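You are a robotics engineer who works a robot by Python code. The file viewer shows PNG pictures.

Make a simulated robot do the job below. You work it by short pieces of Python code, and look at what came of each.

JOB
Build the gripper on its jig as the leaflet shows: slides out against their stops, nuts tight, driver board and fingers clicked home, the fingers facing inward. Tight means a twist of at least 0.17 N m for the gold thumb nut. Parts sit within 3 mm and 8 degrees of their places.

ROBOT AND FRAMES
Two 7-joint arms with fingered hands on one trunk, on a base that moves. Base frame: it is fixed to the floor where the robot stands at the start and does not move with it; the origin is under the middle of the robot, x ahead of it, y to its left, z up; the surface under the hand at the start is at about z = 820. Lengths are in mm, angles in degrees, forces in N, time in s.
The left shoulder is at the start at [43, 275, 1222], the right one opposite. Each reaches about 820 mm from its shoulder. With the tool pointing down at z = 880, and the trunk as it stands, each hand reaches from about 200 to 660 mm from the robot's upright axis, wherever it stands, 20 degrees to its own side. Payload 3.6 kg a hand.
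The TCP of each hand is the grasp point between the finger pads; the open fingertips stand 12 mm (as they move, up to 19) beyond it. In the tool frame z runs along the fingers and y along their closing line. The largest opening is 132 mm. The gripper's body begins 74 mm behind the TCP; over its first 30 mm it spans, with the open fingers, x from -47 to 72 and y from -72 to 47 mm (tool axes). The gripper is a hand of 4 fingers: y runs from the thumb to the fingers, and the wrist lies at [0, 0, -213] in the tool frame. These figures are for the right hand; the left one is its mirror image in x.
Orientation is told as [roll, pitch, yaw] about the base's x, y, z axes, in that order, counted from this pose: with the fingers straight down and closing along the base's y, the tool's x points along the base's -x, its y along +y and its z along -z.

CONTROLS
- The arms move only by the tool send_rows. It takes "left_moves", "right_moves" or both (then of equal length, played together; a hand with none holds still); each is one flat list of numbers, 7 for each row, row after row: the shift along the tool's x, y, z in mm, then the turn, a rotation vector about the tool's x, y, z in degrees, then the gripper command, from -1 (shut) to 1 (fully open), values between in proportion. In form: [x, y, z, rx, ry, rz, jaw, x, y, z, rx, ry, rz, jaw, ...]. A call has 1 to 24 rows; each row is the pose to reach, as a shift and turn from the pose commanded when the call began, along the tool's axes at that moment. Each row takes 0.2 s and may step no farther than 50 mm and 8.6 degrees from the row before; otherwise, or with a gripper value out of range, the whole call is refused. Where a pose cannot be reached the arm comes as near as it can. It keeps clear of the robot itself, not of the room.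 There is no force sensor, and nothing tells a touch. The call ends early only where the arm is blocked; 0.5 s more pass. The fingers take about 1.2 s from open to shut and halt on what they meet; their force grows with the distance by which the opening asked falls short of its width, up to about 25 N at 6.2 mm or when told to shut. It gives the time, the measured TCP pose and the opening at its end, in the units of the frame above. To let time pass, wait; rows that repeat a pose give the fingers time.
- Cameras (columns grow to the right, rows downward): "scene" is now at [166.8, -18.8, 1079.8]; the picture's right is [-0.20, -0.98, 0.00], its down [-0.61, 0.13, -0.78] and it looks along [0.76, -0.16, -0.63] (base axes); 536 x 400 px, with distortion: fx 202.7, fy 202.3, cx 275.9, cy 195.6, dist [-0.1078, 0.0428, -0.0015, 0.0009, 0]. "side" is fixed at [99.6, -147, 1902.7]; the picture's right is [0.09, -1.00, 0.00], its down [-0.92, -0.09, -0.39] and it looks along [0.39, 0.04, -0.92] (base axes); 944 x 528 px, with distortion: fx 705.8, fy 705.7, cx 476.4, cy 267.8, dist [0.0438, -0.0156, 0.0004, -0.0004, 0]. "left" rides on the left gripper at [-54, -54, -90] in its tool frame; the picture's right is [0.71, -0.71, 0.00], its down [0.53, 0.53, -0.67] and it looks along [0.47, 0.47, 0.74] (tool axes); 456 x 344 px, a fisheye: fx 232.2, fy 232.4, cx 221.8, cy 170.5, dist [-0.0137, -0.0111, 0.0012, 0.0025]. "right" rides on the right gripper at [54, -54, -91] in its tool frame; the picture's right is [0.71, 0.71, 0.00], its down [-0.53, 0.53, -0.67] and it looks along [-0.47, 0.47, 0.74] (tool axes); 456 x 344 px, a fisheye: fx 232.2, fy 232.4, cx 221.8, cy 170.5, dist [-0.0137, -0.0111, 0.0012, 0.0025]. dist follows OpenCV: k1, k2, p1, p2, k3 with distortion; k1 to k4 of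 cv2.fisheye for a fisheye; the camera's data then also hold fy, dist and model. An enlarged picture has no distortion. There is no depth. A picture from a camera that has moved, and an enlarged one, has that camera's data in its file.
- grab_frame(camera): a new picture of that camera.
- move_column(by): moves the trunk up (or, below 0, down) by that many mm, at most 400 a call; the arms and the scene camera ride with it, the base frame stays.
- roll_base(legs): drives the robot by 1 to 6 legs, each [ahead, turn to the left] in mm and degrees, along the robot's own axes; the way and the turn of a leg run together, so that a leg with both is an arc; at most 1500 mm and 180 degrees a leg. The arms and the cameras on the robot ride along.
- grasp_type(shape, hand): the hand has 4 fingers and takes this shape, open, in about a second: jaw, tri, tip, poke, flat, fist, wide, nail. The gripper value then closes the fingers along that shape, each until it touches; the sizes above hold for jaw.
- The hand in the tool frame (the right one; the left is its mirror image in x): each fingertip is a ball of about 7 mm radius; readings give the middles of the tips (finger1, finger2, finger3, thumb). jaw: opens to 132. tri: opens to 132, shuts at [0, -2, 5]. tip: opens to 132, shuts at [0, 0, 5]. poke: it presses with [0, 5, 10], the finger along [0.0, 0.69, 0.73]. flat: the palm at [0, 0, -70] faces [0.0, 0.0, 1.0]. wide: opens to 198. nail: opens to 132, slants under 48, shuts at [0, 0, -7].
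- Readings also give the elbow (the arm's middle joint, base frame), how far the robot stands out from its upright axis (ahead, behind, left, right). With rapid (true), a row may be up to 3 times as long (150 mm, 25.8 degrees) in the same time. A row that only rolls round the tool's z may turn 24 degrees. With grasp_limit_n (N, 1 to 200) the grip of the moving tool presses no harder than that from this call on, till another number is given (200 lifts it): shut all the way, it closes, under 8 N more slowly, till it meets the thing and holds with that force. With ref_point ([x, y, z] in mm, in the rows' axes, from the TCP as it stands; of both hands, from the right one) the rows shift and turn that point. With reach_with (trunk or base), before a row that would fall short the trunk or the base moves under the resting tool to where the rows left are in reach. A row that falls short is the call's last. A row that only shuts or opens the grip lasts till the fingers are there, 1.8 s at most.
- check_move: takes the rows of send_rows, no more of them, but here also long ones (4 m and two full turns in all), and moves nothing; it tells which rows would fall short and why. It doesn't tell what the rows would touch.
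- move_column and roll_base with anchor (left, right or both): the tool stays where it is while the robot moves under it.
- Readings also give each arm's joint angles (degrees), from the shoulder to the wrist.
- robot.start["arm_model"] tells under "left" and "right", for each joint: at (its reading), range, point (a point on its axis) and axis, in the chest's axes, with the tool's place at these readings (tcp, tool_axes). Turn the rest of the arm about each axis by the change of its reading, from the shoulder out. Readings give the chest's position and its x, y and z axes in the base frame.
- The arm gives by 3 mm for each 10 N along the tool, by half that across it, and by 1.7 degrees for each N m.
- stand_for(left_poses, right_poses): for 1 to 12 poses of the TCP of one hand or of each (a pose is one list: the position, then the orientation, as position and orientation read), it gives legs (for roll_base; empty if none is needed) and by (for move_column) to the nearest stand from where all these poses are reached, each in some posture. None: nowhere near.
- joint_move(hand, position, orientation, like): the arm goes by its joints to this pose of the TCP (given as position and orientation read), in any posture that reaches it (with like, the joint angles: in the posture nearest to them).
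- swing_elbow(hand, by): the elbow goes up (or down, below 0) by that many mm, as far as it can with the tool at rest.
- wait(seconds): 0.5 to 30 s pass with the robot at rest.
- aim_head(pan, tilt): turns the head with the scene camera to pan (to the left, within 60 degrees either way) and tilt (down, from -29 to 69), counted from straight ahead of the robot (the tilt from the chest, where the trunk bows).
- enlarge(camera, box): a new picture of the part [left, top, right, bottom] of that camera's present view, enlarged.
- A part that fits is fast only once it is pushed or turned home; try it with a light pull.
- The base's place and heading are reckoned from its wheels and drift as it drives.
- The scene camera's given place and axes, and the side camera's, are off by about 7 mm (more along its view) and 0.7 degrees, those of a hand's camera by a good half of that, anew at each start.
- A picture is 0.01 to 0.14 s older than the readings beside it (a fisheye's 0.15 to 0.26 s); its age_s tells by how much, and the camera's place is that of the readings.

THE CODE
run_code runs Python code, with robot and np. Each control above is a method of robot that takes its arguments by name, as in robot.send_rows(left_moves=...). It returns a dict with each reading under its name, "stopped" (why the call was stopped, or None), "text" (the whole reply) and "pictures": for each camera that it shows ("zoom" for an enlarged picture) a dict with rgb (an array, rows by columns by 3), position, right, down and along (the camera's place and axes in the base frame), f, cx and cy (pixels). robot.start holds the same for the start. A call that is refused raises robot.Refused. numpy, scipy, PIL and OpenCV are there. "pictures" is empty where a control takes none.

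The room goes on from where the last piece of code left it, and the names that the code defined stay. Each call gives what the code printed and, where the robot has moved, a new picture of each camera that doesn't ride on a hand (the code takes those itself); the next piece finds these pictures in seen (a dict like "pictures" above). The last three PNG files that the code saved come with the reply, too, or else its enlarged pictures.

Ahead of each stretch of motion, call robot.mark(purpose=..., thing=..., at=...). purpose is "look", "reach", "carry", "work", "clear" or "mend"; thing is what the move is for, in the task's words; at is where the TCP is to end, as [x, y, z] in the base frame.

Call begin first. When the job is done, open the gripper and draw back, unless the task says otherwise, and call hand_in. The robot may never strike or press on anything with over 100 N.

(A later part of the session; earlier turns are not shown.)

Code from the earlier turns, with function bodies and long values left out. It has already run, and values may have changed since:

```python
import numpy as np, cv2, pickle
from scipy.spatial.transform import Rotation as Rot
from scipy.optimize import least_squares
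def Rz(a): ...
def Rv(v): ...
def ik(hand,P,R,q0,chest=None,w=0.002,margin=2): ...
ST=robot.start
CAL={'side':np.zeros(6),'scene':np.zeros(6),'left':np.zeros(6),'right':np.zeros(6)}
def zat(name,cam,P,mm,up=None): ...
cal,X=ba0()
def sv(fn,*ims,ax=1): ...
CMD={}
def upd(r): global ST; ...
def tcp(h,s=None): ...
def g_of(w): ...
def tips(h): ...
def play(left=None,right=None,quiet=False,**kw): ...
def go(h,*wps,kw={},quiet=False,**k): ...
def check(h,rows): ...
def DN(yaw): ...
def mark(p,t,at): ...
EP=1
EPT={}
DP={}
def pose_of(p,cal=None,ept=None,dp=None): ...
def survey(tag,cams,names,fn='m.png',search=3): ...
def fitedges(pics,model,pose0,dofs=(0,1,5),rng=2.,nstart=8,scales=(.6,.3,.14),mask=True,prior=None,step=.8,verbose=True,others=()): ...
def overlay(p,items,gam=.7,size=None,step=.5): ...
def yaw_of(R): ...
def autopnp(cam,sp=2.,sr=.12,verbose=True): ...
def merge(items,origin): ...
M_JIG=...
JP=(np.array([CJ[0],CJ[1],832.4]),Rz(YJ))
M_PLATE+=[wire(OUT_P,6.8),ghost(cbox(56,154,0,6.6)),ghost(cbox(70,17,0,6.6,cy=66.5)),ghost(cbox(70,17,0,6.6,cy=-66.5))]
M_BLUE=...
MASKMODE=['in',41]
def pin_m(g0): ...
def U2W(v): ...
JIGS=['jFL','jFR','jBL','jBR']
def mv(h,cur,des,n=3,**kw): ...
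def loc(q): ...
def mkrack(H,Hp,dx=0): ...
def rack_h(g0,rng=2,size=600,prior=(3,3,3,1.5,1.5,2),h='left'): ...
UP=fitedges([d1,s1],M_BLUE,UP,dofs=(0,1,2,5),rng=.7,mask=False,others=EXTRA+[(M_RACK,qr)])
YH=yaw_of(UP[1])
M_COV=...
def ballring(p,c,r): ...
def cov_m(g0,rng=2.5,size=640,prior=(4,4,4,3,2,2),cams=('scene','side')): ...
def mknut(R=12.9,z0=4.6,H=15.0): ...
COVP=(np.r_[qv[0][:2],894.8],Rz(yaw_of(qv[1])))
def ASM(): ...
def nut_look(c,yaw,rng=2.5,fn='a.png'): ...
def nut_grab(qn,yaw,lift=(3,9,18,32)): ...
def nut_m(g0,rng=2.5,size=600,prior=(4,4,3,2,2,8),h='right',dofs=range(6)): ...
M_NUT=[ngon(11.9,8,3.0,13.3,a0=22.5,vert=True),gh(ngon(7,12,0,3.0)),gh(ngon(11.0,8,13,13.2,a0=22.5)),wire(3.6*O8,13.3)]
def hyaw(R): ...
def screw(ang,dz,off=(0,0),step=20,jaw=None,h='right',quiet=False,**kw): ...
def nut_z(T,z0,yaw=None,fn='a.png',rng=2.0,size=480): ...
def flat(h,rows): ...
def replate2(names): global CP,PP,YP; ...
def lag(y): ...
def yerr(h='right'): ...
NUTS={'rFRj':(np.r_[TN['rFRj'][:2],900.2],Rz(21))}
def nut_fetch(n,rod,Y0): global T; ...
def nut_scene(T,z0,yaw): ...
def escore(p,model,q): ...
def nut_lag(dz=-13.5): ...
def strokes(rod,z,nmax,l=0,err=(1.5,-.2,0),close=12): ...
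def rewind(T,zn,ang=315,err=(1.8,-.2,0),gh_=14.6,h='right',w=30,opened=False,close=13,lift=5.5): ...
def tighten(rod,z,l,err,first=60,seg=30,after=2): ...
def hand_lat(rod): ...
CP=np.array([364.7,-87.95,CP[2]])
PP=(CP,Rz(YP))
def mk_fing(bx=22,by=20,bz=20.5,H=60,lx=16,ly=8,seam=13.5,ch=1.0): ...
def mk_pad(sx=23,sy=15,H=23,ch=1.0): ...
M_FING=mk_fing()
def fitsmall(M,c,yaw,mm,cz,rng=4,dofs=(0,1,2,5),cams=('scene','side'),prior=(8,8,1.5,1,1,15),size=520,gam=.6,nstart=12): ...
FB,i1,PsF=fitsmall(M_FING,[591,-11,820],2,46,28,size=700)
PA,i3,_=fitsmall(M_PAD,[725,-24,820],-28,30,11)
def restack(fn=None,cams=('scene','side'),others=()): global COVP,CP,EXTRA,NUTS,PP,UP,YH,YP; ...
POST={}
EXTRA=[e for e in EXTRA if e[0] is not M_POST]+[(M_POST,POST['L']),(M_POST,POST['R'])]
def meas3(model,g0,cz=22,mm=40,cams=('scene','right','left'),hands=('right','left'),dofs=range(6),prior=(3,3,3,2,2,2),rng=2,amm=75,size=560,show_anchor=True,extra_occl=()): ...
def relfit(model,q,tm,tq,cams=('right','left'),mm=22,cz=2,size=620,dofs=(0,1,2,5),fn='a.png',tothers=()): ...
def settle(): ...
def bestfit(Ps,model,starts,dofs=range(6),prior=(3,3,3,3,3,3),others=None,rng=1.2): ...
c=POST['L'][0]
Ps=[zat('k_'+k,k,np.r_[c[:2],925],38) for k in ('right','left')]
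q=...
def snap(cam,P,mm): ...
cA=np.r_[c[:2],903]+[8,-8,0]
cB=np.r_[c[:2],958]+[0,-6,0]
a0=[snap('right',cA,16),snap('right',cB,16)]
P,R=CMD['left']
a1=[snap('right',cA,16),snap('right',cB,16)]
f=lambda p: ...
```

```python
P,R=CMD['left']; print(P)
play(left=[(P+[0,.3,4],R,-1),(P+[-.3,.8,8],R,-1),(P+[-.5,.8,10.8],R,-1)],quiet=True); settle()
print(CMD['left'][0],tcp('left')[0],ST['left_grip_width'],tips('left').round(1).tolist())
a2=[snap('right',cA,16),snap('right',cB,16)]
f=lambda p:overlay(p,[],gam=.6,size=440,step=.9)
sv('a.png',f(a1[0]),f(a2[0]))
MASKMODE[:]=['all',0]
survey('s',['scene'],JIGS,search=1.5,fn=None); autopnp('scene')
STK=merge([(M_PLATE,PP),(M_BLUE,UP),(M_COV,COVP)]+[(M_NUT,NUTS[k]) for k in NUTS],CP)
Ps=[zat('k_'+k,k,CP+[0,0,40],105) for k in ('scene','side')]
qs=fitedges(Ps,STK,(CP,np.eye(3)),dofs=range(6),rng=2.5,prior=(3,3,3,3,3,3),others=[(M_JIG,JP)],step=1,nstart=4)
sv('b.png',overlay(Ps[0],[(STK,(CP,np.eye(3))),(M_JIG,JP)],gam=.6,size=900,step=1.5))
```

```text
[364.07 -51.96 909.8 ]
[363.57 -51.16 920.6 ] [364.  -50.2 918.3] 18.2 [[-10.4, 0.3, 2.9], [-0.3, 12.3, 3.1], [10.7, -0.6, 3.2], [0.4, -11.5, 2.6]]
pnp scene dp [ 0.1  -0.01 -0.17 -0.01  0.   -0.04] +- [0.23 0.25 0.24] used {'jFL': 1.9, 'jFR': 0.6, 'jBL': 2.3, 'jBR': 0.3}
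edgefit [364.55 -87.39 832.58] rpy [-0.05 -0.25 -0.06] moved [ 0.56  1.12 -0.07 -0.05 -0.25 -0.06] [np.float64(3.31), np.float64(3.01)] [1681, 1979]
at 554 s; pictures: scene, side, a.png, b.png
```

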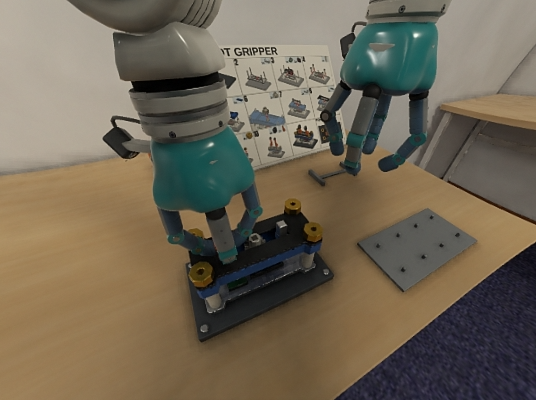

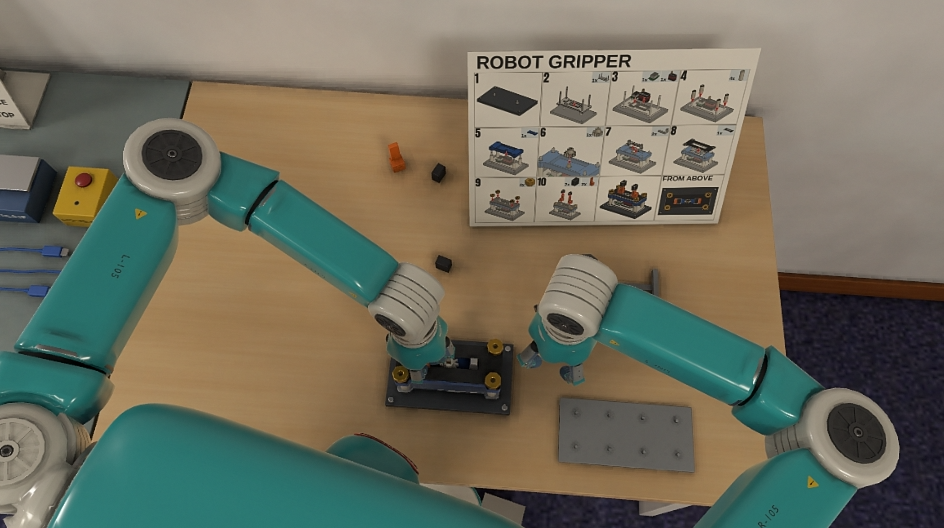

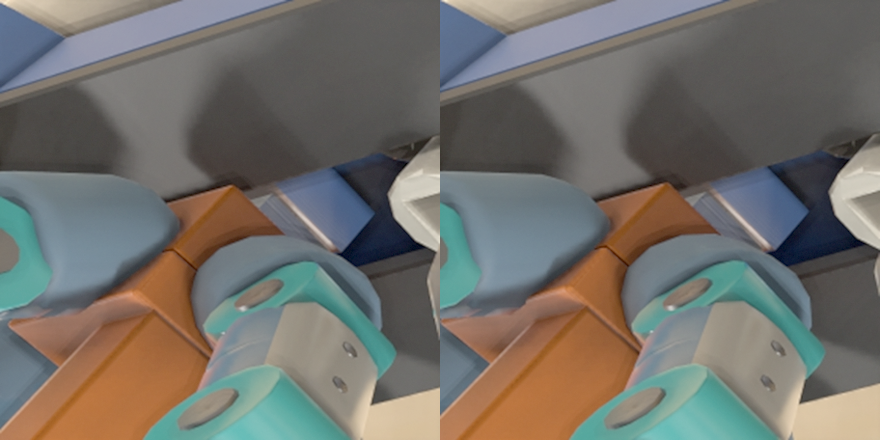

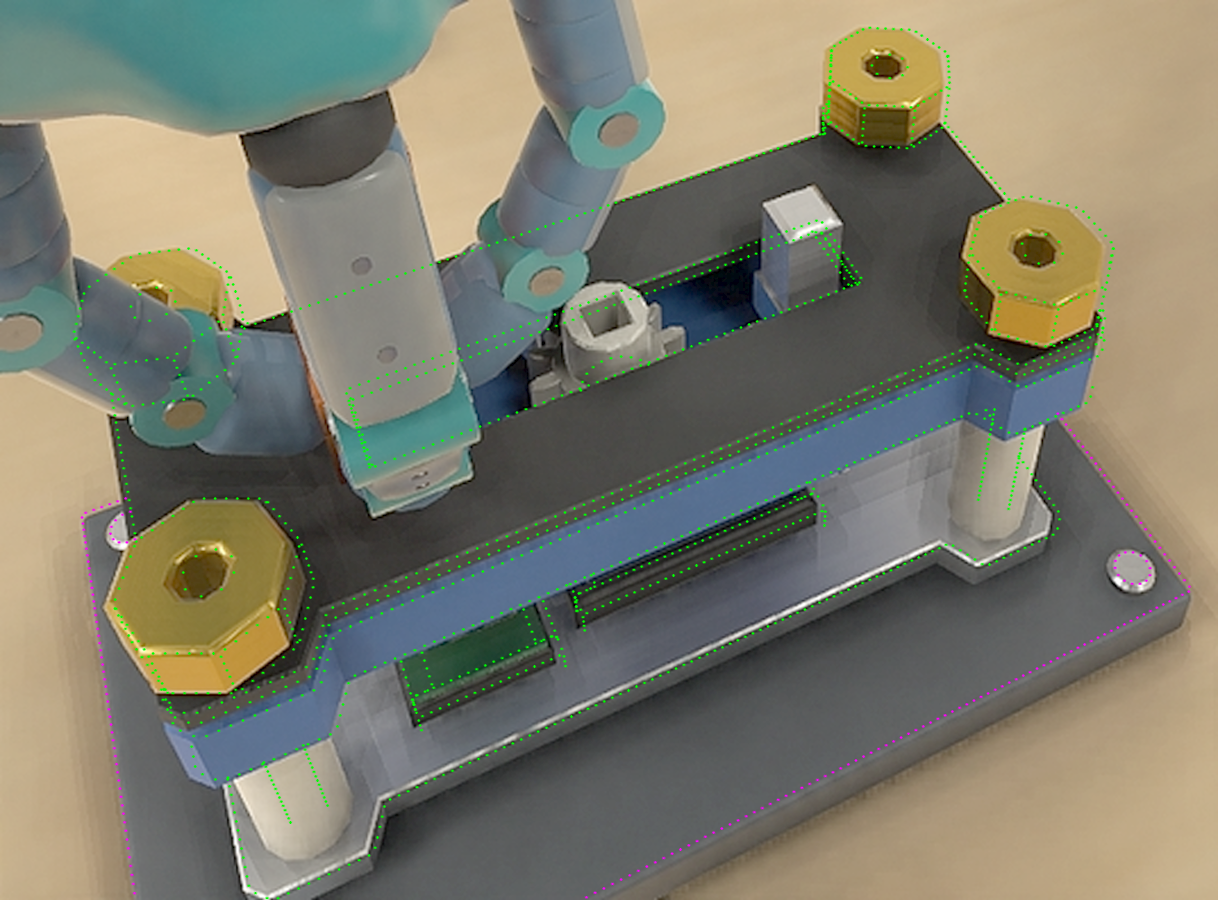

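```python
P,R=CMD['left']
play(left=[(P+[0,-.3,2.2],R,-1)],quiet=True); settle()
print(CMD['left'][0],tcp('left')[0],ST['left_grip_width'],tips('left').round(1).tolist())
a3=[snap('right',cA,16),snap('right',cB,16)]
sv('a.png',f(a2[0]),f(a3[0]))
survey('s',['scene'],JIGS,search=1.5,fn=None); autopnp('scene')
Ps=[zat('k_'+k,k,CP+[0,0,40],105) for k in ('scene','side')]
qs=fitedges(Ps,STK,qs,dofs=range(6),rng=2.5,prior=(3,3,3,3,3,3),others=[(M_JIG,JP)],step=1,nstart=4)
```

```text
[363.57 -51.46 922.8 ] [362.4 -51.4 919.7] 18.1 [[-10.4, 0.3, 2.9], [-0.2, 11.2, 3.9], [10.7, -0.6, 3.2], [0.4, -11.5, 2.6]]
pnp scene dp [-0.08  0.09 -0.1   0.01  0.01 -0.01] +- [0.25 0.25 0.29] used {'jFL': 0.2, 'jFR': 0.3}
edgefit [364.63 -87.25 834.19] rpy [ 0.37 -1.49  0.05] moved [ 0.08  0.14  1.61  0.41 -1.23  0.12] [np.float64(3.18), np.float64(3.07)] [1781, 1982]
at 555 s; pictures: scene, side, a.png
```

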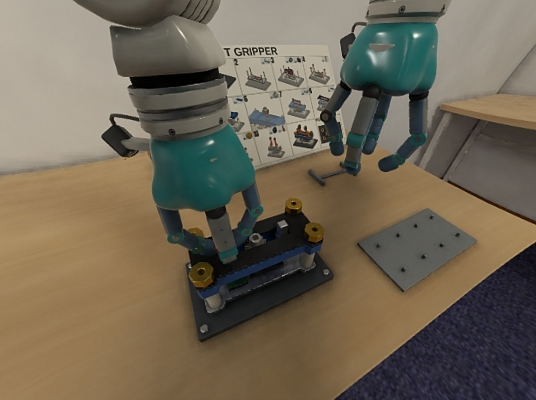

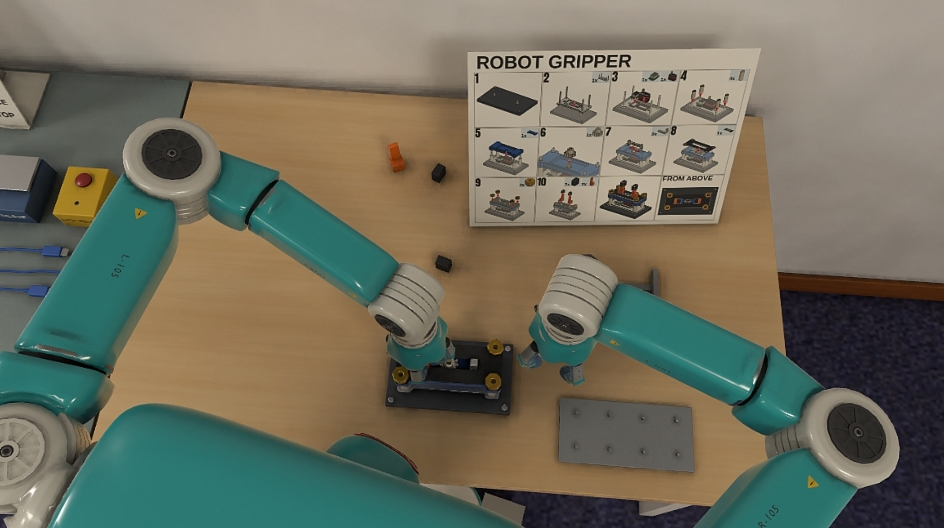

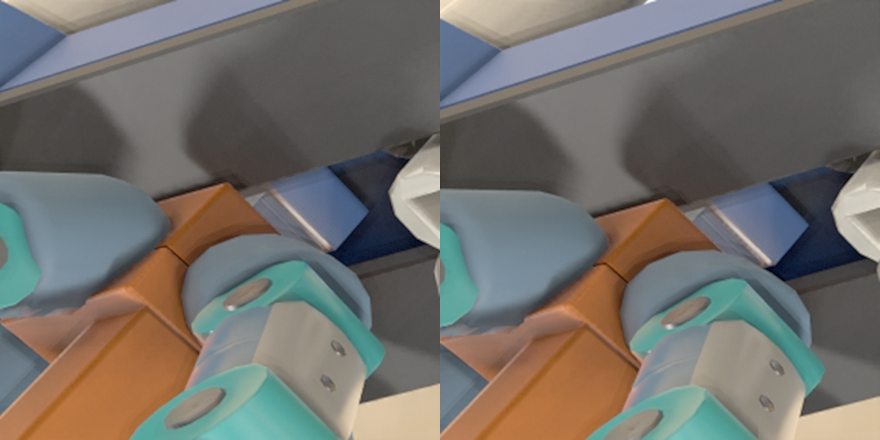

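```python
P,R=CMD['left']; Pd=np.array([363.9,-51.6,917.0])
play(left=[(Pd+[0,0,2],R,-1),(Pd,R,-1)],quiet=True)
mark('clear','finger',[420,20,1000]); play(left=[(Pd,R,g_of(34))],quiet=True,grasp_limit_n=200)
go('left',(Pd+[0,0,68],DN(91.5),g_of(38)),([420,30,1000],DN(75),g_of(42)),v=35,blend=12)
settle(); survey('s',['scene'],JIGS,search=1.5,fn=None); autopnp('scene')
FA,i1,PsF=fitsmall(M_FING,[738,50,820],195,46,28,size=600); sv('b.png',*i1)
restack()
Ps=[zat('k_'+k,k,np.r_[POST['L'][0][:2],927],42) for k in ('scene','side')]
FL_=bestfit(Ps,M_FING,[(np.r_[POST['L'][0][:2]+[0,dy],zz],Rz(YH)) for dy in (0,1.2) for zz in (899,900.5)],rng=1.5); print(UP[1].T@(FL_[0]-UP[0]))
sv('a.png',*[overlay(p,[(M_FING,FL_),(merge(ASM(),CP),(CP,np.eye(3)))],gam=.6,size=640,step=.9) for p in Ps])
```

```text
left t=558.5 P [419.3  30.2 999.1] o [ 0.2  0.  75.3] meas-cmd [-0.7  0.2 -0.9] [0.05 0.19 0.3 ] w 42.2 q [ 92  45 -86 119 -88  76  89]
pnp scene dp [-0.08  0.09  0.14  0.    0.    0.  ] +- [0.25 0.25 0.3 ] used {'jFL': 0.2, 'jFR': 0.2}
edgefit [730.03  44.13 821.7 ] rpy [   0.      0.   -168.78] moved [-7.97 -5.87  1.7   0.    0.   -3.78] [np.float64(2.3), np.float64(0.98)] [261, 807]
edgefit [364.55 -87.27 832.65] rpy [0.   0.   0.13] moved [0.56 1.24 0.   0.   0.   0.13] [np.float64(3.28), np.float64(3.31)] [1880, 2299]
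CP [364.55 -87.27 832.65] YP 1.53 UP [365.05 -88.05 878.5 ] YH 1.67
best 17.43 [364.   -51.57 900.36] [ 0.  -0.1  1.4]
[ 0.02 36.5  21.85]
at 559 s; pictures: scene, side, b.png
```

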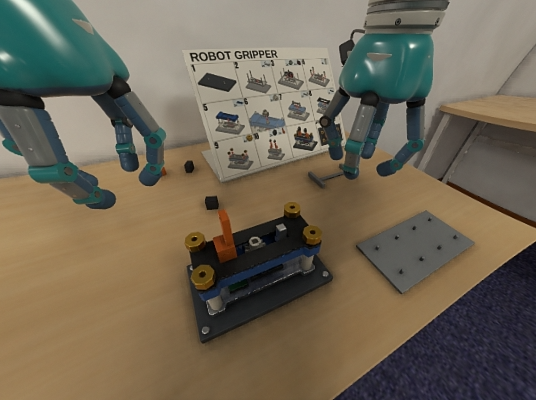

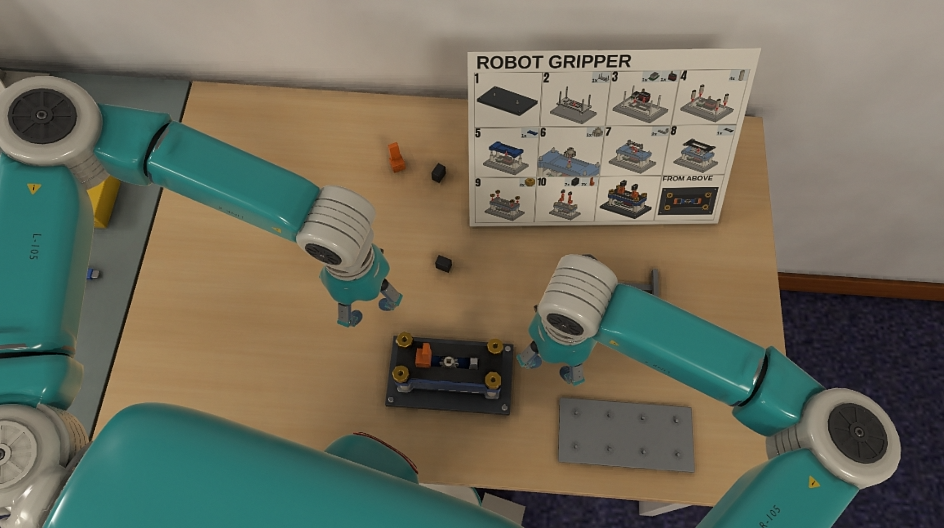

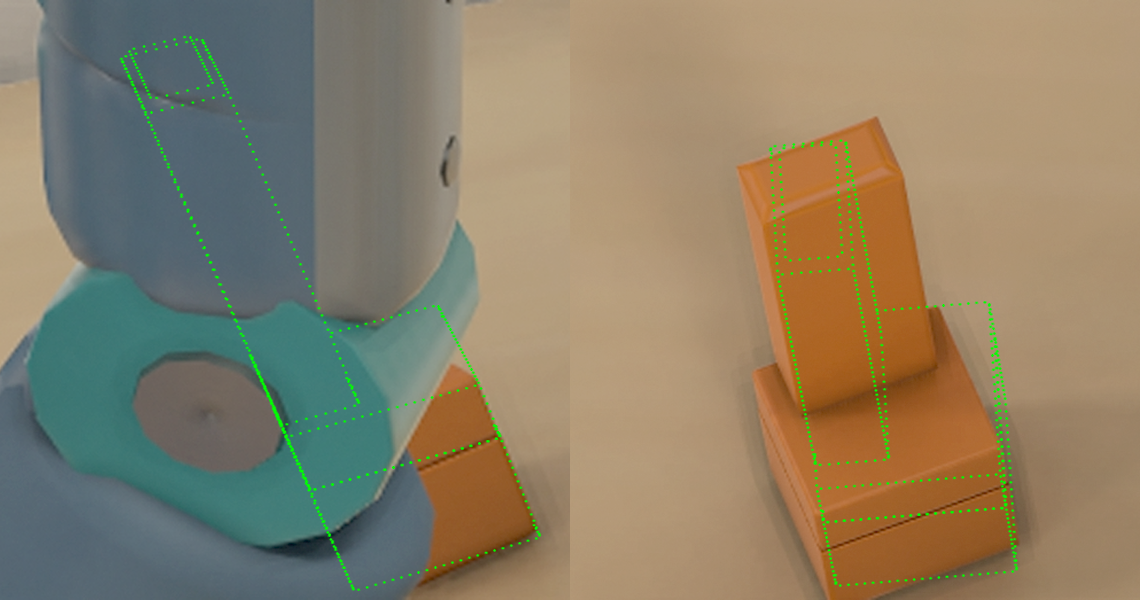

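```python
EXTRA.append((M_FING,FL_))
FA,i1,PsF=fitsmall(M_FING,[728,45,820.3],115,46,28,size=600,cams=('side',),dofs=(0,1,5)); sv('b.png',*i1)
yA=yaw_of(FA[1]); print(FA[0],yA,yaw_of(PA[1]))
print(ST['chest position'],ST['chest axes'],ST['trunk travel left (down, up)'],ST['robot x, y, heading'],ST['stands out'],ST['left_joint angles'],ST['left_elbow'])
def ori(R): # roll pitch yaw as the robot tells it
    return Rot.from_matrix(R@DN(0).T).as_euler('xyz',degrees=True).tolist()
print(ori(CMD['left'][1]))
for y in (yA-90,yA,yA-180):
    check('left',[(FA[0]+[0,0,85],DN(y),0),(FA[0]+[0,0,18],DN(y),0)])
po=lambda P,y:[*map(float,P),0.,0.,float(y)]
r=robot.stand_for(left_poses=[po(FA[0]+[0,0,85],yA-90),po(FA[0]+[0,0,18],yA-90),po(PA[0]+[0,0,18],-25),po(PA[0]+[0,0,60],-25)]); print(r['text'])
r=robot.stand_for(left_poses=[po(FA[0]+[0,0,85],yA-90),po(FA[0]+[0,0,18],yA-90),po(PA[0]+[0,0,18],-25),po(POST['R'][0]+[0,0,5],91),po(POST['R'][0]+[0,0,75],91),po(POST['L'][0]+[0,0,75],1)]); print(r['text'])
```

```text
edgefit [728.95  47.19 820.3 ] rpy [  0.     0.   118.85] moved [0.95 2.19 0.   0.   0.   3.85] [np.float64(3.04)] [805]
[728.95  47.19 820.3 ] 118.85316171424611 -24.746834520493287
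[53.1, 3.8, 1218.3] [[0.9761, -0.2171, -0.0115], [0.2171, 0.9762, 0.0], [0.0113, -0.0025, 0.9999]] [-497.0, 179.0] [46.8, 3.3, -12.5] [474.0, 257.0, 451.0, 509.0] [91.7, 44.6, -86.5, 118.6, -87.6, 75.9, 89.2] [457.6, 309.5, 1280.7]
[0.0, 0.0, 75.0]
left 2 rows: left hand would fall short: row 1, 2 (row 1: the arm is stretched; short by 27.0 mm and 4.0 degrees; the last pose is in reach with the trunk moved by -200.0 mm; with reach_with the robot looks for a place from which the rows are in reach)
left 2 rows: left hand would fall short: row 1, 2 (row 1: the arm is stretched; short by 27.0 mm and 4.0 degrees; the last pose is in reach with the trunk moved by -200.0 mm; with reach_with the robot looks for a place from which the rows are in reach)
left 2 rows: left hand would fall short: row 1, 2 (row 1: the arm is stretched; short by 28.0 mm and 12.0 degrees; the last pose is in reach with the trunk moved by -200.0 mm; with reach_with the robot looks for a place from which the rows are in reach)
legs: [[0.0, -45.0], [106.1, 0.0], [0.0, 30.0]]
by: -100.0
legs: [[75.0, 0.0], [0.0, -15.0]]
by: -100.0
at 559 s; pictures: scene, side, b.png
```

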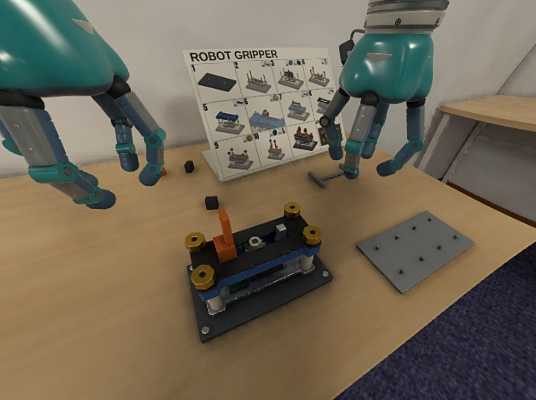

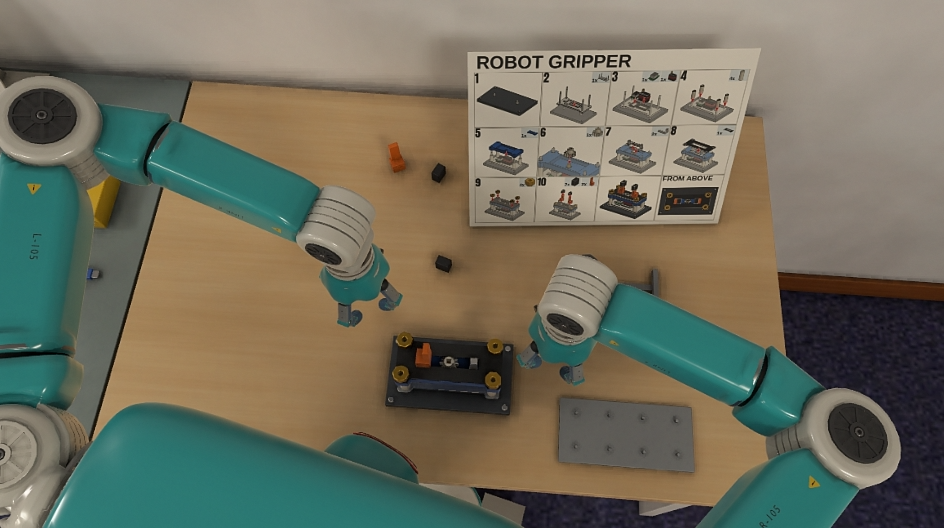

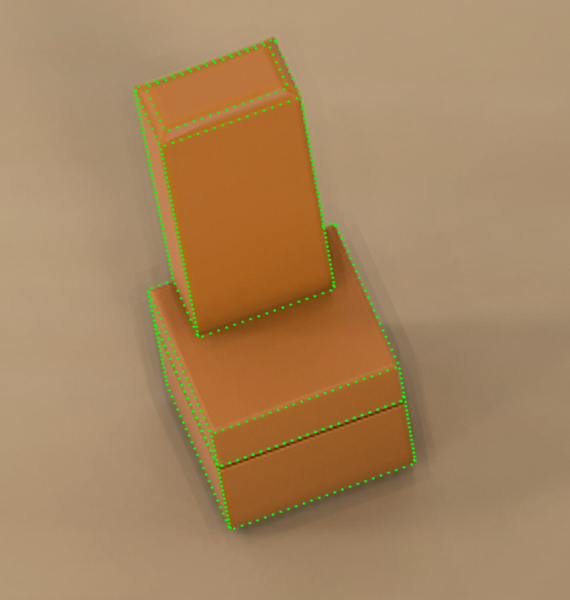

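```python
p=zat('k_scene','scene',CP+[0,0,40],105); o,Rc=pose_of(p); print(o,Rc.shape)
o0=np.array([213.15,-45.15,1093.6])
W=np.array([[337.9,-22.2,913.7],[341.4,-154.2,913.7],[391.4,-153,913.7],[388,-21,913.7],[365,-88,903.5],X['jFR']]); U=np.array([[197,572],[1035,249],[882,65],[145,298],[604,313],[1131,570.]])
Rm=Rc if abs((Rc[:,2]@(CP-o))/np.linalg.norm(CP-o))>.85 else Rc.T
def pr(x,Wp): 
    v=(Wp-o0-x[3:6])@Rm; return x[0]*v[:,:2]/v[:,2:]+x[1:3]
s=least_squares(lambda x:np.r_[(pr(x,W)-U).ravel(),x[3:6]],[1100,600,400,0,0,0]); print(s.x,np.abs(s.fun).max())
def back(uv,xp):
    d=Rm@np.r_[(np.array(uv)-s.x[1:3])/s.x[0],1]; oo=o0+s.x[3:6]; return oo+d*(xp-oo[0])/d[0]
for n,uv in dict(j1R=(545,281),elbR=(617,128),elbR_out=(664,120),j1L=(183,412),elbL=(20,330)).items(): print(n,(back(uv,363.2-8)-[363.2,-51.2,918.3]).round(1))
ch0=np.array(ST['chest position']); ca=np.array(ST['chest axes'])
import itertools
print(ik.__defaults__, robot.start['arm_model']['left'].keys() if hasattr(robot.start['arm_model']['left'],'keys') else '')
am=robot.start['arm_model']['left']; print([j['range'] for j in am['joints']] if 'joints' in am else am)
print(ik('left',FB[0]+[0,0,18],DN(93)))
```

```text
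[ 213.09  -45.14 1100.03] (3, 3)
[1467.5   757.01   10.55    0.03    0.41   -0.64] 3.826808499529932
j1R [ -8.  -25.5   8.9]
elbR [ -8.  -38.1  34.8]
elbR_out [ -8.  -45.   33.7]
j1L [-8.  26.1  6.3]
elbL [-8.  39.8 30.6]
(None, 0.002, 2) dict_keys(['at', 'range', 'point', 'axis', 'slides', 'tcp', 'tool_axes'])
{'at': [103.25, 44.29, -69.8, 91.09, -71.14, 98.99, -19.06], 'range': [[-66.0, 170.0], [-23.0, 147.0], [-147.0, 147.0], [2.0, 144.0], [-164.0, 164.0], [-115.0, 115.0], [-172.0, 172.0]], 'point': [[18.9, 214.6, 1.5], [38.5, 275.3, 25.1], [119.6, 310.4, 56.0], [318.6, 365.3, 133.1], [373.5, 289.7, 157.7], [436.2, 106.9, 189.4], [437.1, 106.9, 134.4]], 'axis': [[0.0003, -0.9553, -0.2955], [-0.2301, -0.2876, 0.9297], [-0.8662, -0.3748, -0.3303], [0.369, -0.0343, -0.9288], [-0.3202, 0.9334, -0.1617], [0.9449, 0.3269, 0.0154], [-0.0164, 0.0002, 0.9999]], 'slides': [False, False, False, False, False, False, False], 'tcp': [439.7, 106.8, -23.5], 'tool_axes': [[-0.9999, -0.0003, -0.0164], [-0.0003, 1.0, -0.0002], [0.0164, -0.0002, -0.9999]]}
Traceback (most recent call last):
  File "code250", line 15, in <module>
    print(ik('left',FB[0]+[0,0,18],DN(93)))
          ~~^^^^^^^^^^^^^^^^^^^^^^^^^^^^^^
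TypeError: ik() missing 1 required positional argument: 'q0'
at 559 s; pictures: 5596_zoom.png
```

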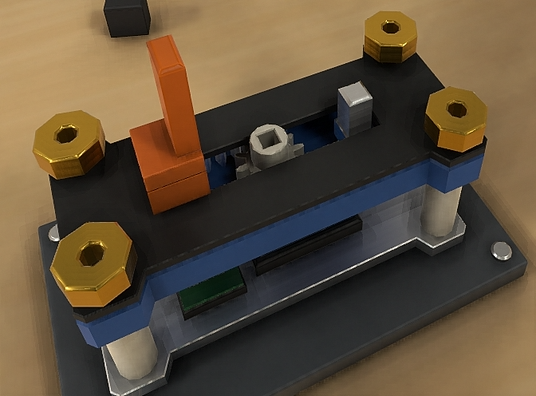

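```python
q0=np.array(ST['left_joint angles']); B0=np.array([46.8,3.3,0])
print(ik('left',FB[0]+[0,0,18],DN(93),q0))
yP=yaw_of(PA[1])
for dl in (-15,-20,-25):
    Q=Rz(-dl); f=lambda P:B0+Q@(P-B0)   # same as turning the world the other way
    print('turn',dl)
    rows=[(CMD['left'][0],CMD['left'][1]),(FA[0]+[0,0,90],DN(yA-90)),(FA[0]+[0,0,18],DN(yA-90)),(FA[0]+[-20,0,165],DN(yA-90)),(POST['R'][0]+[0,0,75],DN(91.5)),(POST['R'][0]+[0,0,-3],DN(91.5)),(POST['R'][0]+[0,0,75],DN(91.5)),
          (PA[0]+[0,0,60],DN(yP+90)),(PA[0]+[0,0,18],DN(yP+90)),(PA[0]+[-30,0,170],DN(yP+90)),(POST['R'][0]+[0,6,75],DN(91.5)),(POST['L'][0]+[0,-6,75],DN(91.5)),(POST['L'][0]+[0,-6,40],DN(91.5))]
    check('left',[(f(P),Q@R,0) for P,R in rows])
    rows=[(P,Rz(-90)@R if i else R) for i,(P,R) in enumerate(rows)]
    check('left',[(f(P),Q@R,0) for P,R in rows])
```

```text
(array([ 77.  ,  21.97, -91.02,  59.05, -90.1 ,  67.31,  68.06]), np.float64(0.00015381263491999852), np.float64(5.779063136675996e-05))
turn -15
left 13 rows: every row is in reach
left 13 rows: every row is in reach
turn -20
left 13 rows: every row is in reach
left 13 rows: every row is in reach
turn -25
left 13 rows: every row is in reach
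left 13 rows: every row is in reach
at 559 s; pictures: scene, side
```

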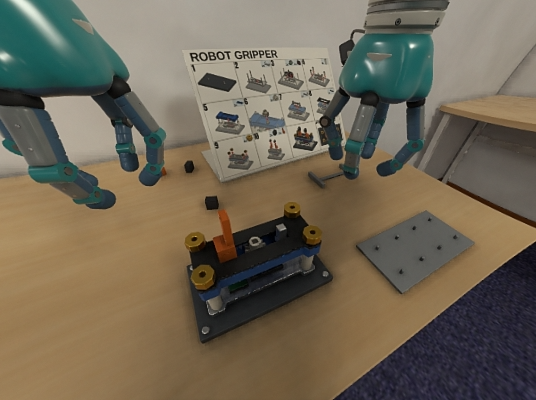

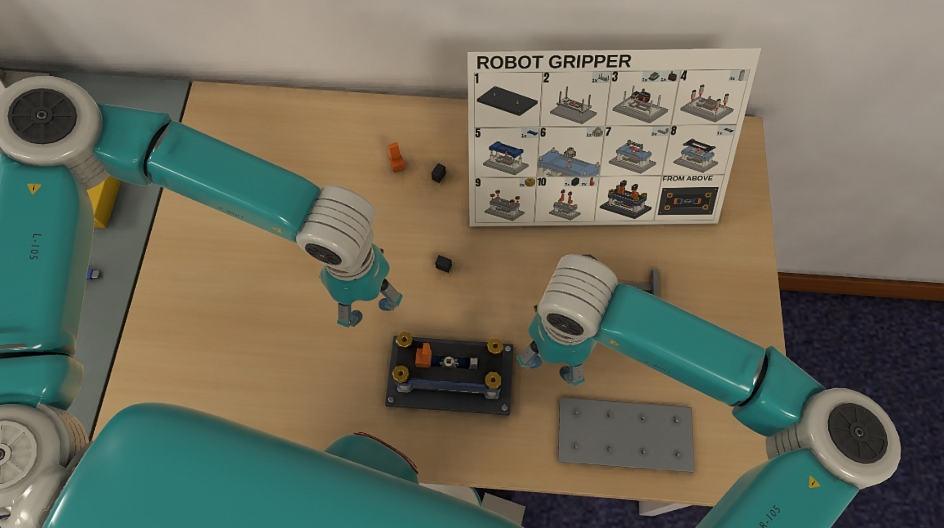

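```python
print(ST['head pan, tilt'], {k:np.round(v,2) for k,v in DP.items()})
ST0=dict(ST); errL=tcp('left')[0]-CMD['left'][0]
mark('reach','finger',FA[0]+[0,0,18])
r=robot.roll_base(legs=[[0,-17]],anchor='left'); upd(r); print(r['stopped'],ST['robot x, y, heading'],ST['t'],ST['left_position'],ST['left_orientation'],ST['right_position'],ST['right_orientation'],ST['chest position'],ST['left_joint angles'])
```

```text
0.2 ,  0.02, -0.01, -0.  ]), ('scene', 259.5): array([-0.12,  0.09,  0.06, -0.  ,  0.01,  0.01]), ('right', 259.5): array([-0.96,  2.99, -0.01,  0.  ,  0.  ,  0.  ]), ('right', 263.6): array([-2.61,  1.85,  0.5 ,  0.  ,  0.  ,  0.  ]), ('scene', 265.5): array([-0.12,  0.14,  0.09, -0.01,  0.01,  0.01]), ('right', 265.5): array([-3.15,  0.82,  2.86, -0.03, -0.12,  0.02]), ('scene', 266.8): array([-0.09,  0.08,  0.13, -0.01, -0.01,  0.02]), ('right', 266.8): array([-1.52,  0.87,  0.92, -0.  , -0.05,  0.01]), ('scene', 269.3): array([-0.04,  0.08,  0.02,  0.01,  0.  ,  0.  ]), ('right', 269.3): array([-0.6 ,  2.28,  0.52, -0.13, -0.11,  0.18]), ('scene', 275.4): array([-0.07,  0.1 ,  0.07, -0.  ,  0.  ,  0.01]), ('scene', 278.9): array([-0.11,  0.14,  0.14, -0.01, -0.01,  0.03]), ('scene', 288.7): array([-0.11,  0.06, -0.  , -0.  ,  0.01,  0.01]), ('scene', 298.4): array([-0.05,  0.06,  0.07,  0.  ,  0.  ,  0.01]), ('scene', 303.0): array([-0.06,  0.06, -0.04,  0.  ,  0.  ,  0.  ]), ('scene', 303.8): array([-0.08,  0.09, -0.01,  0.01,  0.01, -0.  ]), ('scene', 304.7): array([-0.11,  0.07,  0.04,  0.01,  0.  ,  0.  ]), ('scene', 306.0): array([-0.03,  0.06,  0.02, -0.  ,  0.  ,  0.01]), ('scene', 316.9): array([-0.03,  0.07, -0.1 ,  0.  ,  0.01, -0.  ]), ('scene', 321.5): array([-0.04,  0.05,  0.01, -0.  ,  0.01,  0.01]), ('scene', 322.3): array([-0.03,  0.12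,  0.07,  0.  ,  0.  ,  0.01]), ('scene', 323.1): array([-0.04,  0.06,  0.07, -0.  ,  0.  ,  0.01]), ('scene', 323.8): array([-0.04,  0.1 , -0.05,  0.  ,  0.  ,  0.  ]), ('scene', 324.4): array([-0.05,  0.06,  0.08, -0.  ,  0.  ,  0.01]), ('scene', 324.9): array([-0.11,  0.13,  0.07,  0.01,  0.  ,  0.  ]), ('right', 330.0): array([-2.37,  2.22,  0.55,  0.  ,  0.  ,  0.  ]), ('right', 333.9): array([-1.98,  1.46, -1.52,  0.  ,  0.  ,  0.  ]), ('scene', 337.2): array([-0.07,  0.09,  0.05,  0.  ,  0.01,  0.  ]), ('right', 337.2): array([-2.63, -0.3 ,  1.87,  0.07, -0.06, -0.04]), ('scene', 338.3): array([-0.  ,  0.07,  0.06,  0.01, -0.  , -0.01]), ('right', 340.9): array([-2.12, -1.08, -0.73,  0.  ,  0.  ,  0.  ]), ('right', 350.4): array([-1.39,  0.12,  0.62,  0.  ,  0.  ,  0.  ]), ('right', 359.9): array([-1.78, -0.99,  0.77,  0.  ,  0.  ,  0.  ]), ('right', 369.2): array([-2.2 , -0.38,  3.21,  0.  ,  0.  ,  0.  ]), ('right', 377.5): array([-4.6 ,  0.4 ,  0.64,  0.  ,  0.  ,  0.  ]), ('right', 379.0): array([-3.06,  1.5 ,  0.27,  0.  ,  0.  ,  0.  ]), ('right', 380.2): array([-2.95,  1.36,  0.8 ,  0.  ,  0.  ,  0.  ]), ('right', 381.3): array([-1.24,  1.16,  1.01,  0.  ,  0.  ,  0.  ]), ('right', 382.3): array([-0.24,  0.49,  0.15,  0.  ,  0.  ,  0.  ]), ('right', 388.5): array([-5.08,  0.91,  1.42,  0.  ,  0.  ,  0.  ]), ('right', 389.4): array([-2.83,  1.63,  0.65,  0.  ,  0.  ,  0.  ]), ('right', 390.9): array([-4.53,  1.02,  0.46,  0.  ,  0.  ,  0.  ]), ('scene', 390.9): array([ 0.09,  0.02, -0.16,  0.01,  0.02,  0.01]), ('right', 391.7): array([-3.79,  0.72,  0.54,  0.  ,  0.  ,  0.  ]), ('scene', 391.7): array([ 0.09, -0.03, -0.19, -0.01,  0.01, -0.02]), ('right', 392.7): array([-1.92,  1.52, -0.07,  0.  ,  0.  ,  0.  ]), ('right', 393.4): array([-2.42,  1.04,  1.15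,  0.  ,  0.  ,  0.  ]), ('scene', 393.4): array([-0.08,  0.04,  0.06, -0.  ,  0.01,  0.  ]), ('right', 398.6): array([-3.67, -0.06,  1.46,  0.  ,  0.  ,  0.  ]), ('right', 402.5): array([-2.26,  1.12,  1.15,  0.  ,  0.  ,  0.  ]), ('scene', 405.5): array([ 0.02,  0.02, -0.19,  0.02,  0.03, -0.05]), ('right', 405.5): array([-0.99,  0.55,  0.34,  0.05,  0.02,  0.07]), ('scene', 406.6): array([-0.21,  0.12,  0.35, -0.02, -0.03,  0.03]), ('right', 406.6): array([-0.31,  0.19,  1.41,  0.1 , -0.04, -0.02]), ('scene', 407.5): array([-0.25,  0.17,  0.42, -0.02, -0.04,  0.03]), ('right', 410.0): array([-1.77, -1.17, -0.95,  0.  ,  0.  ,  0.  ]), ('right', 419.5): array([-2.44, -0.56,  1.51,  0.  ,  0.  ,  0.  ]), ('scene', 419.5): array([-0.09,  0.06, -0.02,  0.01,  0.  , -0.01]), ('right', 429.2): array([-0.43, -0.57, -0.09,  0.  ,  0.  ,  0.  ]), ('right', 438.7): array([-0.53, -0.87,  1.66,  0.  ,  0.  ,  0.  ]), ('right', 448.0): array([-2.05, -0.36,  0.41,  0.  ,  0.  ,  0.  ]), ('scene', 448.0): array([-0.06,  0.04, -0.02,  0.  ,  0.  , -0.  ]), ('right', 455.2): array([-4.3 , -0.34,  0.13,  0.  ,  0.  ,  0.  ]), ('right', 456.4): array([-4.1 , -1.95,  2.57,  0.  ,  0.  ,  0.  ]), ('right', 457.6): array([-4.39, -0.1 ,  0.48,  0.  ,  0.  ,  0.  ]), ('right', 458.5): array([-4.64, -0.55,  0.59,  0.  ,  0.  ,  0.  ]), ('right', 459.5): array([-3.68, -0.32,  0.69,  0.  ,  0.  ,  0.  ]), ('right', 460.4): array([-2.53,  0.46,  0.67,  0.  ,  0.  ,  0.  ]), ('scene', 460.4): array([-0.15,  0.12,  0.28,  0.02, -0.02,  0.03]), ('right', 464.3): array([-4.1 ,  1.01,  2.14,  0.  ,  0.  ,  0.  ]), ('right', 468.0): array([-3.36,  1.4 ,  0.1 ,  0.  ,  0.  ,  0.  ]), ('scene', 471.0): array([-0.1 ,  0.04,  0.07, -0.  ,  0.  ,  0.  ]), ('right', 471.0): array([-0.89,  1.2 ,  0.93,  0.  ,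 -0.02, -0.01]), ('scene', 471.9): array([-0.1 ,  0.06,  0.05,  0.  ,  0.  , -0.  ]), ('right', 471.9): array([-2.84,  1.82,  1.55,  0.  ,  0.  ,  0.  ]), ('scene', 472.7): array([-0.1 ,  0.06,  0.07,  0.  ,  0.  ,  0.  ]), ('right', 472.7): array([-3.11,  0.68,  1.45,  0.  ,  0.  ,  0.  ]), ('scene', 473.7): array([-0.11,  0.04,  0.09, -0.  ,  0.  ,  0.  ]), ('right', 476.0): array([-1.54, -0.55,  0.55,  0.  ,  0.  ,  0.  ]), ('scene', 476.0): array([-0.02,  0.1 ,  0.09,  0.  , -0.  ,  0.01]), ('right', 486.1): array([-0.73, -0.76, -0.19,  0.  ,  0.  ,  0.  ]), ('scene', 486.1): array([-0.06,  0.05, -0.06,  0.  ,  0.  , -0.  ]), ('right', 496.6): array([-0.74, -0.75,  0.72,  0.  ,  0.  ,  0.  ]), ('right', 506.8): array([-0.23,  0.25,  1.87,  0.  ,  0.  ,  0.  ]), ('right', 515.9): array([-0.94, -0.75,  1.61,  0.  ,  0.  ,  0.  ]), ('scene', 515.9): array([ 0.1 , -0.03, -0.3 , -0.01,  0.01, -0.03]), ('right', 523.6): array([-1.86, -0.99,  2.06,  0.  ,  0.  ,  0.  ]), ('right', 524.8): array([-3.06,  0.47,  2.09,  0.  ,  0.  ,  0.  ]), ('right', 525.8): array([-4.07,  0.37, -0.31,  0.  ,  0.  ,  0.  ]), ('right', 527.0): array([-1.07,  0.76,  1.39,  0.  ,  0.  ,  0.  ]), ('right', 528.1): array([-2.55, -0.35,  1.58,  0.  ,  0.  ,  0.  ]), ('right', 530.7): array([-1.89,  2.64,  1.19,  0.  ,  0.  ,  0.  ]), ('right', 532.7): array([-1.63,  2.45,  0.9 ,  0.  ,  0.  ,  0.  ]), ('right', 533.7): array([-3.02, -0.89,  1.3 ,  0.  ,  0.  ,  0.  ]), ('right', 534.5): array([-3.26, -3.06,  2.11,  0.  ,  0.  ,  0.  ]), ('right', 535.3): array([-4.44, -2.82,  3.01,  0.  ,  0.  ,  0.  ]), ('scene', 537.6): array([ 0.06, -0.01, -0.37,  0.  ,  0.01, -0.04]), ('left', 540.5): array([-0.77, -1.84,  0.77,  0.  ,  0.  ,  0.  ]), ('left', 544.2): array([ 0.23, -0.51, -1.25,  0.  ,  0.  ,  0.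  ]), ('left', 546.6): array([-1.72,  0.21, -1.04,  0.  ,  0.  ,  0.  ]), ('scene', 546.6): array([-0.07,  0.14,  0.08, -0.  , -0.02,  0.03]), ('right', 546.6): array([-1.37,  1.08, -1.61,  0.  ,  0.  ,  0.  ]), ('scene', 548.7): array([-0.02,  0.09, -0.02,  0.01,  0.  , -0.01]), ('right', 548.7): array([-1.49,  1.2 , -2.07,  0.  ,  0.  ,  0.  ]), ('left', 548.7): array([-1.15,  0.1 , -1.15,  0.  ,  0.  ,  0.  ]), ('scene', 550.1): array([-0.01,  0.06, -0.04,  0.01,  0.  , -0.01]), ('right', 550.1): array([-1.46,  1.11, -2.  ,  0.  ,  0.  ,  0.  ]), ('left', 550.1): array([-1.11, -0.81, -0.53,  0.  ,  0.  ,  0.  ]), ('scene', 551.4): array([-0.25,  0.04,  0.23, -0.  , -0.01, -0.05]), ('right', 551.4): array([-1.38,  2.11, -2.42,  0.  ,  0.  ,  0.  ]), ('left', 551.4): array([-1.54, -0.78, -1.21,  0.  ,  0.  ,  0.  ]), ('scene', 553.8): array([ 0.1 , -0.01, -0.17, -0.01,  0.  , -0.04]), ('scene', 554.8): array([-0.08,  0.09, -0.1 ,  0.01,  0.01, -0.01]), ('scene', 559.0): array([-0.08,  0.09,  0.14,  0.  ,  0.  ,  0.  ])}
None [52.6, 17.5, -29.6] 562.5 [419.4, 31.9, 999.6] [0.2, -0.1, 75.3] [288.2, -317.2, 983.5] [0.0, -0.1, 103.2] [59.3, 19.0, 1220.6] [88.2, 61.7, -87.2, 135.6, -90.6, 74.9, 106.0]
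at 562 s; pictures: scene, side
```

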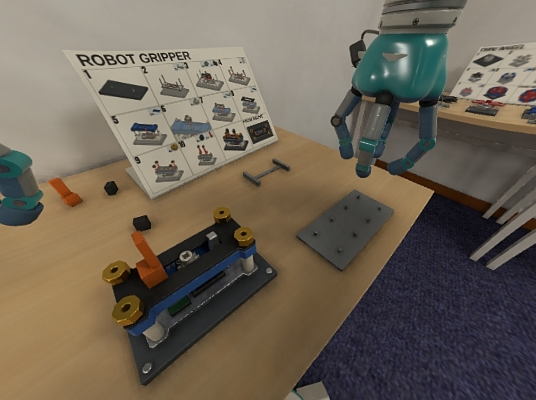

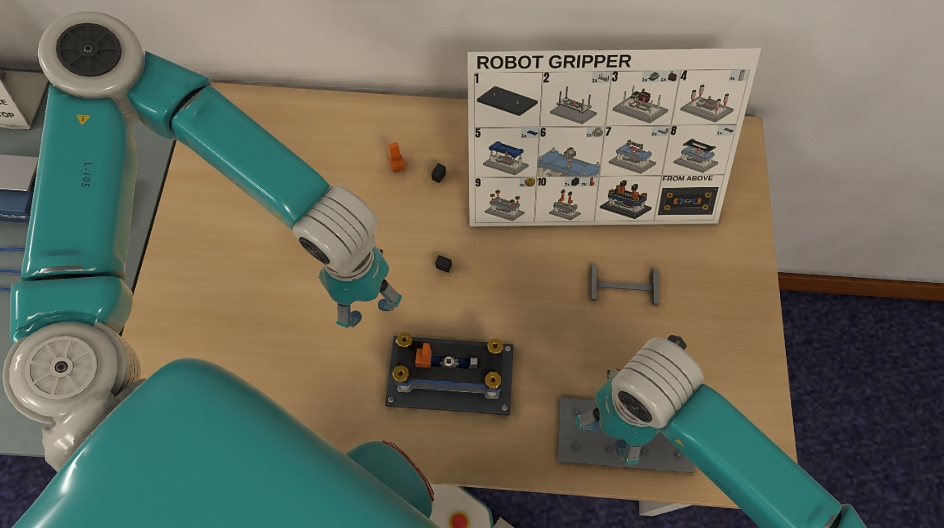

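```python
MASKMODE[:]=['all',0]
p=zat('k_scene','scene',CP+[0,0,35],125); print(pose_of(p)[0],ST['head pan, tilt'])
ALL=merge(ASM(),CP)
qs=fitedges([p],ALL,(CP,np.eye(3)),dofs=(0,1,2,5),rng=4,prior=(5,5,1,3,3,2),step=1,nstart=12)
sv('a.png',overlay(p,[(ALL,qs)],gam=.6,size=900,step=1.2))
print({k:(v if np.size(v)<20 else '...') for k,v in CAL.items()}, EP, EPT)
import dis; dis.dis(pose_of)
```

```text
[ 197.82  -75.48 1099.99] [-11.7, 38.7]
edgefit [364.66 -86.2  832.3 ] rpy [0.   0.   0.01] moved [ 0.11  1.07 -0.35  0.    0.    0.01] [np.float64(3.41)] [2741]
{'side': array([ 2.76,  5.03,  1.87, -0.08,  0.15, -0.35]), 'scene': array([-6.3 , -0.22,  3.16, -0.08,  0.41, -0.36]), 'left': array([ 1.36,  1.09,  2.08, -0.12,  0.35, -0.14]), 'right': array([ 0.11, -1.46, -2.47,  0.25, -0.12,  0.14])} 1 {0: array([-0.48,  0.26,  0.06, -0.01,  0.  ,  0.24])}
  4           RESUME                   0

  5           LOAD_FAST                1 (cal)
              COPY                     1
              TO_BOOL
              POP_JUMP_IF_TRUE         6 (to L1)
              POP_TOP
              LOAD_GLOBAL              0 (CAL)
      L1:     LOAD_FAST                0 (p)
              LOAD_CONST               1 ('cam')
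              BINARY_SUBSCR
              BINARY_SUBSCR
              STORE_FAST               4 (c)

  6           LOAD_CONST               2 ('_R')
              LOAD_FAST                0 (p)
              CONTAINS_OP              1
              POP_JUMP_IF_FALSE       14 (to L2)
              LOAD_GLOBAL              3 (camR + NULL)
              LOAD_FAST                0 (p)
              CALL                     1
              LOAD_FAST                0 (p)
              LOAD_CONST               2 ('_R')
              STORE_SUBSCR

  7   L2:     LOAD_FAST                0 (p)
              LOAD_CONST               2 ('_R')
              BINARY_SUBSCR
              STORE_FAST               5 (R)
              LOAD_GLOBAL              4 (np)
              LOAD_ATTR                7 (array + NULL|self)
              LOAD_FAST                0 (p)
              LOAD_CONST               3 ('position')
              BINARY_SUBSCR
              LOAD_GLOBAL              8 (float)
              CALL                     2
              STORE_FAST               6 (o)

  8           LOAD_FAST_LOAD_FAST    101 (o, R)
              LOAD_FAST                4 (c)
              LOAD_CONST               0 (None)
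              LOAD_CONST               4 (3)
              BINARY_SLICE
              BINARY_OP                4 (@)
              BINARY_OP                0 (+)
              STORE_FAST_LOAD_FAST   117 (o2, R)
              LOAD_GLOBAL             11 (Rv + NULL)
              LOAD_FAST                4 (c)
              LOAD_CONST               4 (3)
              LOAD_CONST               0 (None)
              BINARY_SLICE
              CALL                     1
              BINARY_OP                4 (@)
              STORE_FAST               8 (R2)

  9           LOAD_FAST                0 (p)
              LOAD_CONST               1 ('cam')
              BINARY_SUBSCR
              LOAD_CONST               5 ('side')
              COMPARE_OP             119 (bool(!=))
              POP_JUMP_IF_FALSE      173 (to L8)

 10           LOAD_FAST                3 (dp)
              POP_JUMP_IF_NOT_NONE     6 (to L3)
              LOAD_GLOBAL             12 (DP)
              JUMP_FORWARD             1 (to L4)
      L3:     LOAD_FAST                3 (dp)
      L4:     LOAD_ATTR               15 (get + NULL|self)
              LOAD_FAST                0 (p)
              LOAD_ATTR               15 (get + NULL|self)
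              LOAD_CONST               6 ('stop')
              LOAD_FAST                0 (p)
              LOAD_CONST               1 ('cam')
              BINARY_SUBSCR
              LOAD_CONST               7 (0)
              BUILD_TUPLE              2
              CALL                     2
              CALL                     1
              STORE_FAST               9 (d)

 11           LOAD_FAST                9 (d)
              POP_JUMP_IF_NONE        24 (to L5)
              LOAD_FAST_LOAD_FAST    121 (o2, d)
              LOAD_CONST               0 (None)
              LOAD_CONST               4 (3)
              BINARY_SLICE
              BINARY_OP                0 (+)
              STORE_FAST               7 (o2)
              LOAD_GLOBAL             11 (Rv + NULL)
              LOAD_FAST                9 (d)
              LOAD_CONST               4 (3)
              LOAD_CONST               0 (None)
              BINARY_SLICE
              CALL                     1
              LOAD_FAST                8 (R2)
              BINARY_OP                4 (@)
              STORE_FAST               8 (R2)

 12   L5:     LOAD_FAST                2 (ept)
              POP_JUMP_IF_NOT_NONE     6 (to L6)
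              LOAD_GLOBAL             16 (EPT)
              JUMP_FORWARD             1 (to L7)
      L6:     LOAD_FAST                2 (ept)
      L7:     LOAD_ATTR               15 (get + NULL|self)
              LOAD_FAST                0 (p)
              LOAD_ATTR               15 (get + NULL|self)
              LOAD_CONST               8 ('ep')
              LOAD_CONST               7 (0)
              CALL                     2
              CALL                     1
              STORE_FAST              10 (e)

 13           LOAD_FAST               10 (e)
              POP_JUMP_IF_NONE        54 (to L8)
              LOAD_FAST                0 (p)
              LOAD_ATTR               15 (get + NULL|self)
              LOAD_CONST               8 ('ep')
              LOAD_CONST               7 (0)
              CALL                     2
              LOAD_GLOBAL             18 (EP)
              COMPARE_OP             119 (bool(!=))
              POP_JUMP_IF_FALSE       28 (to L8)
              LOAD_GLOBAL             11 (Rv + NULL)
              LOAD_FAST               10 (e)
              LOAD_CONST               4 (3)
              LOAD_CONST               0 (None)
              BINARY_SLICE
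              CALL                     1
              STORE_FAST_LOAD_FAST   187 (Q, Q)
              LOAD_FAST                7 (o2)
              BINARY_OP                4 (@)
              LOAD_FAST               10 (e)
              LOAD_CONST               0 (None)
              LOAD_CONST               4 (3)
              BINARY_SLICE
              BINARY_OP                0 (+)
              STORE_FAST_LOAD_FAST   123 (o2, Q)
              LOAD_FAST                8 (R2)
              BINARY_OP                4 (@)
              STORE_FAST               8 (R2)

 14   L8:     LOAD_FAST_LOAD_FAST    120 (o2, R2)
              BUILD_TUPLE              2
              RETURN_VALUE
at 562 s; pictures: a.png
```

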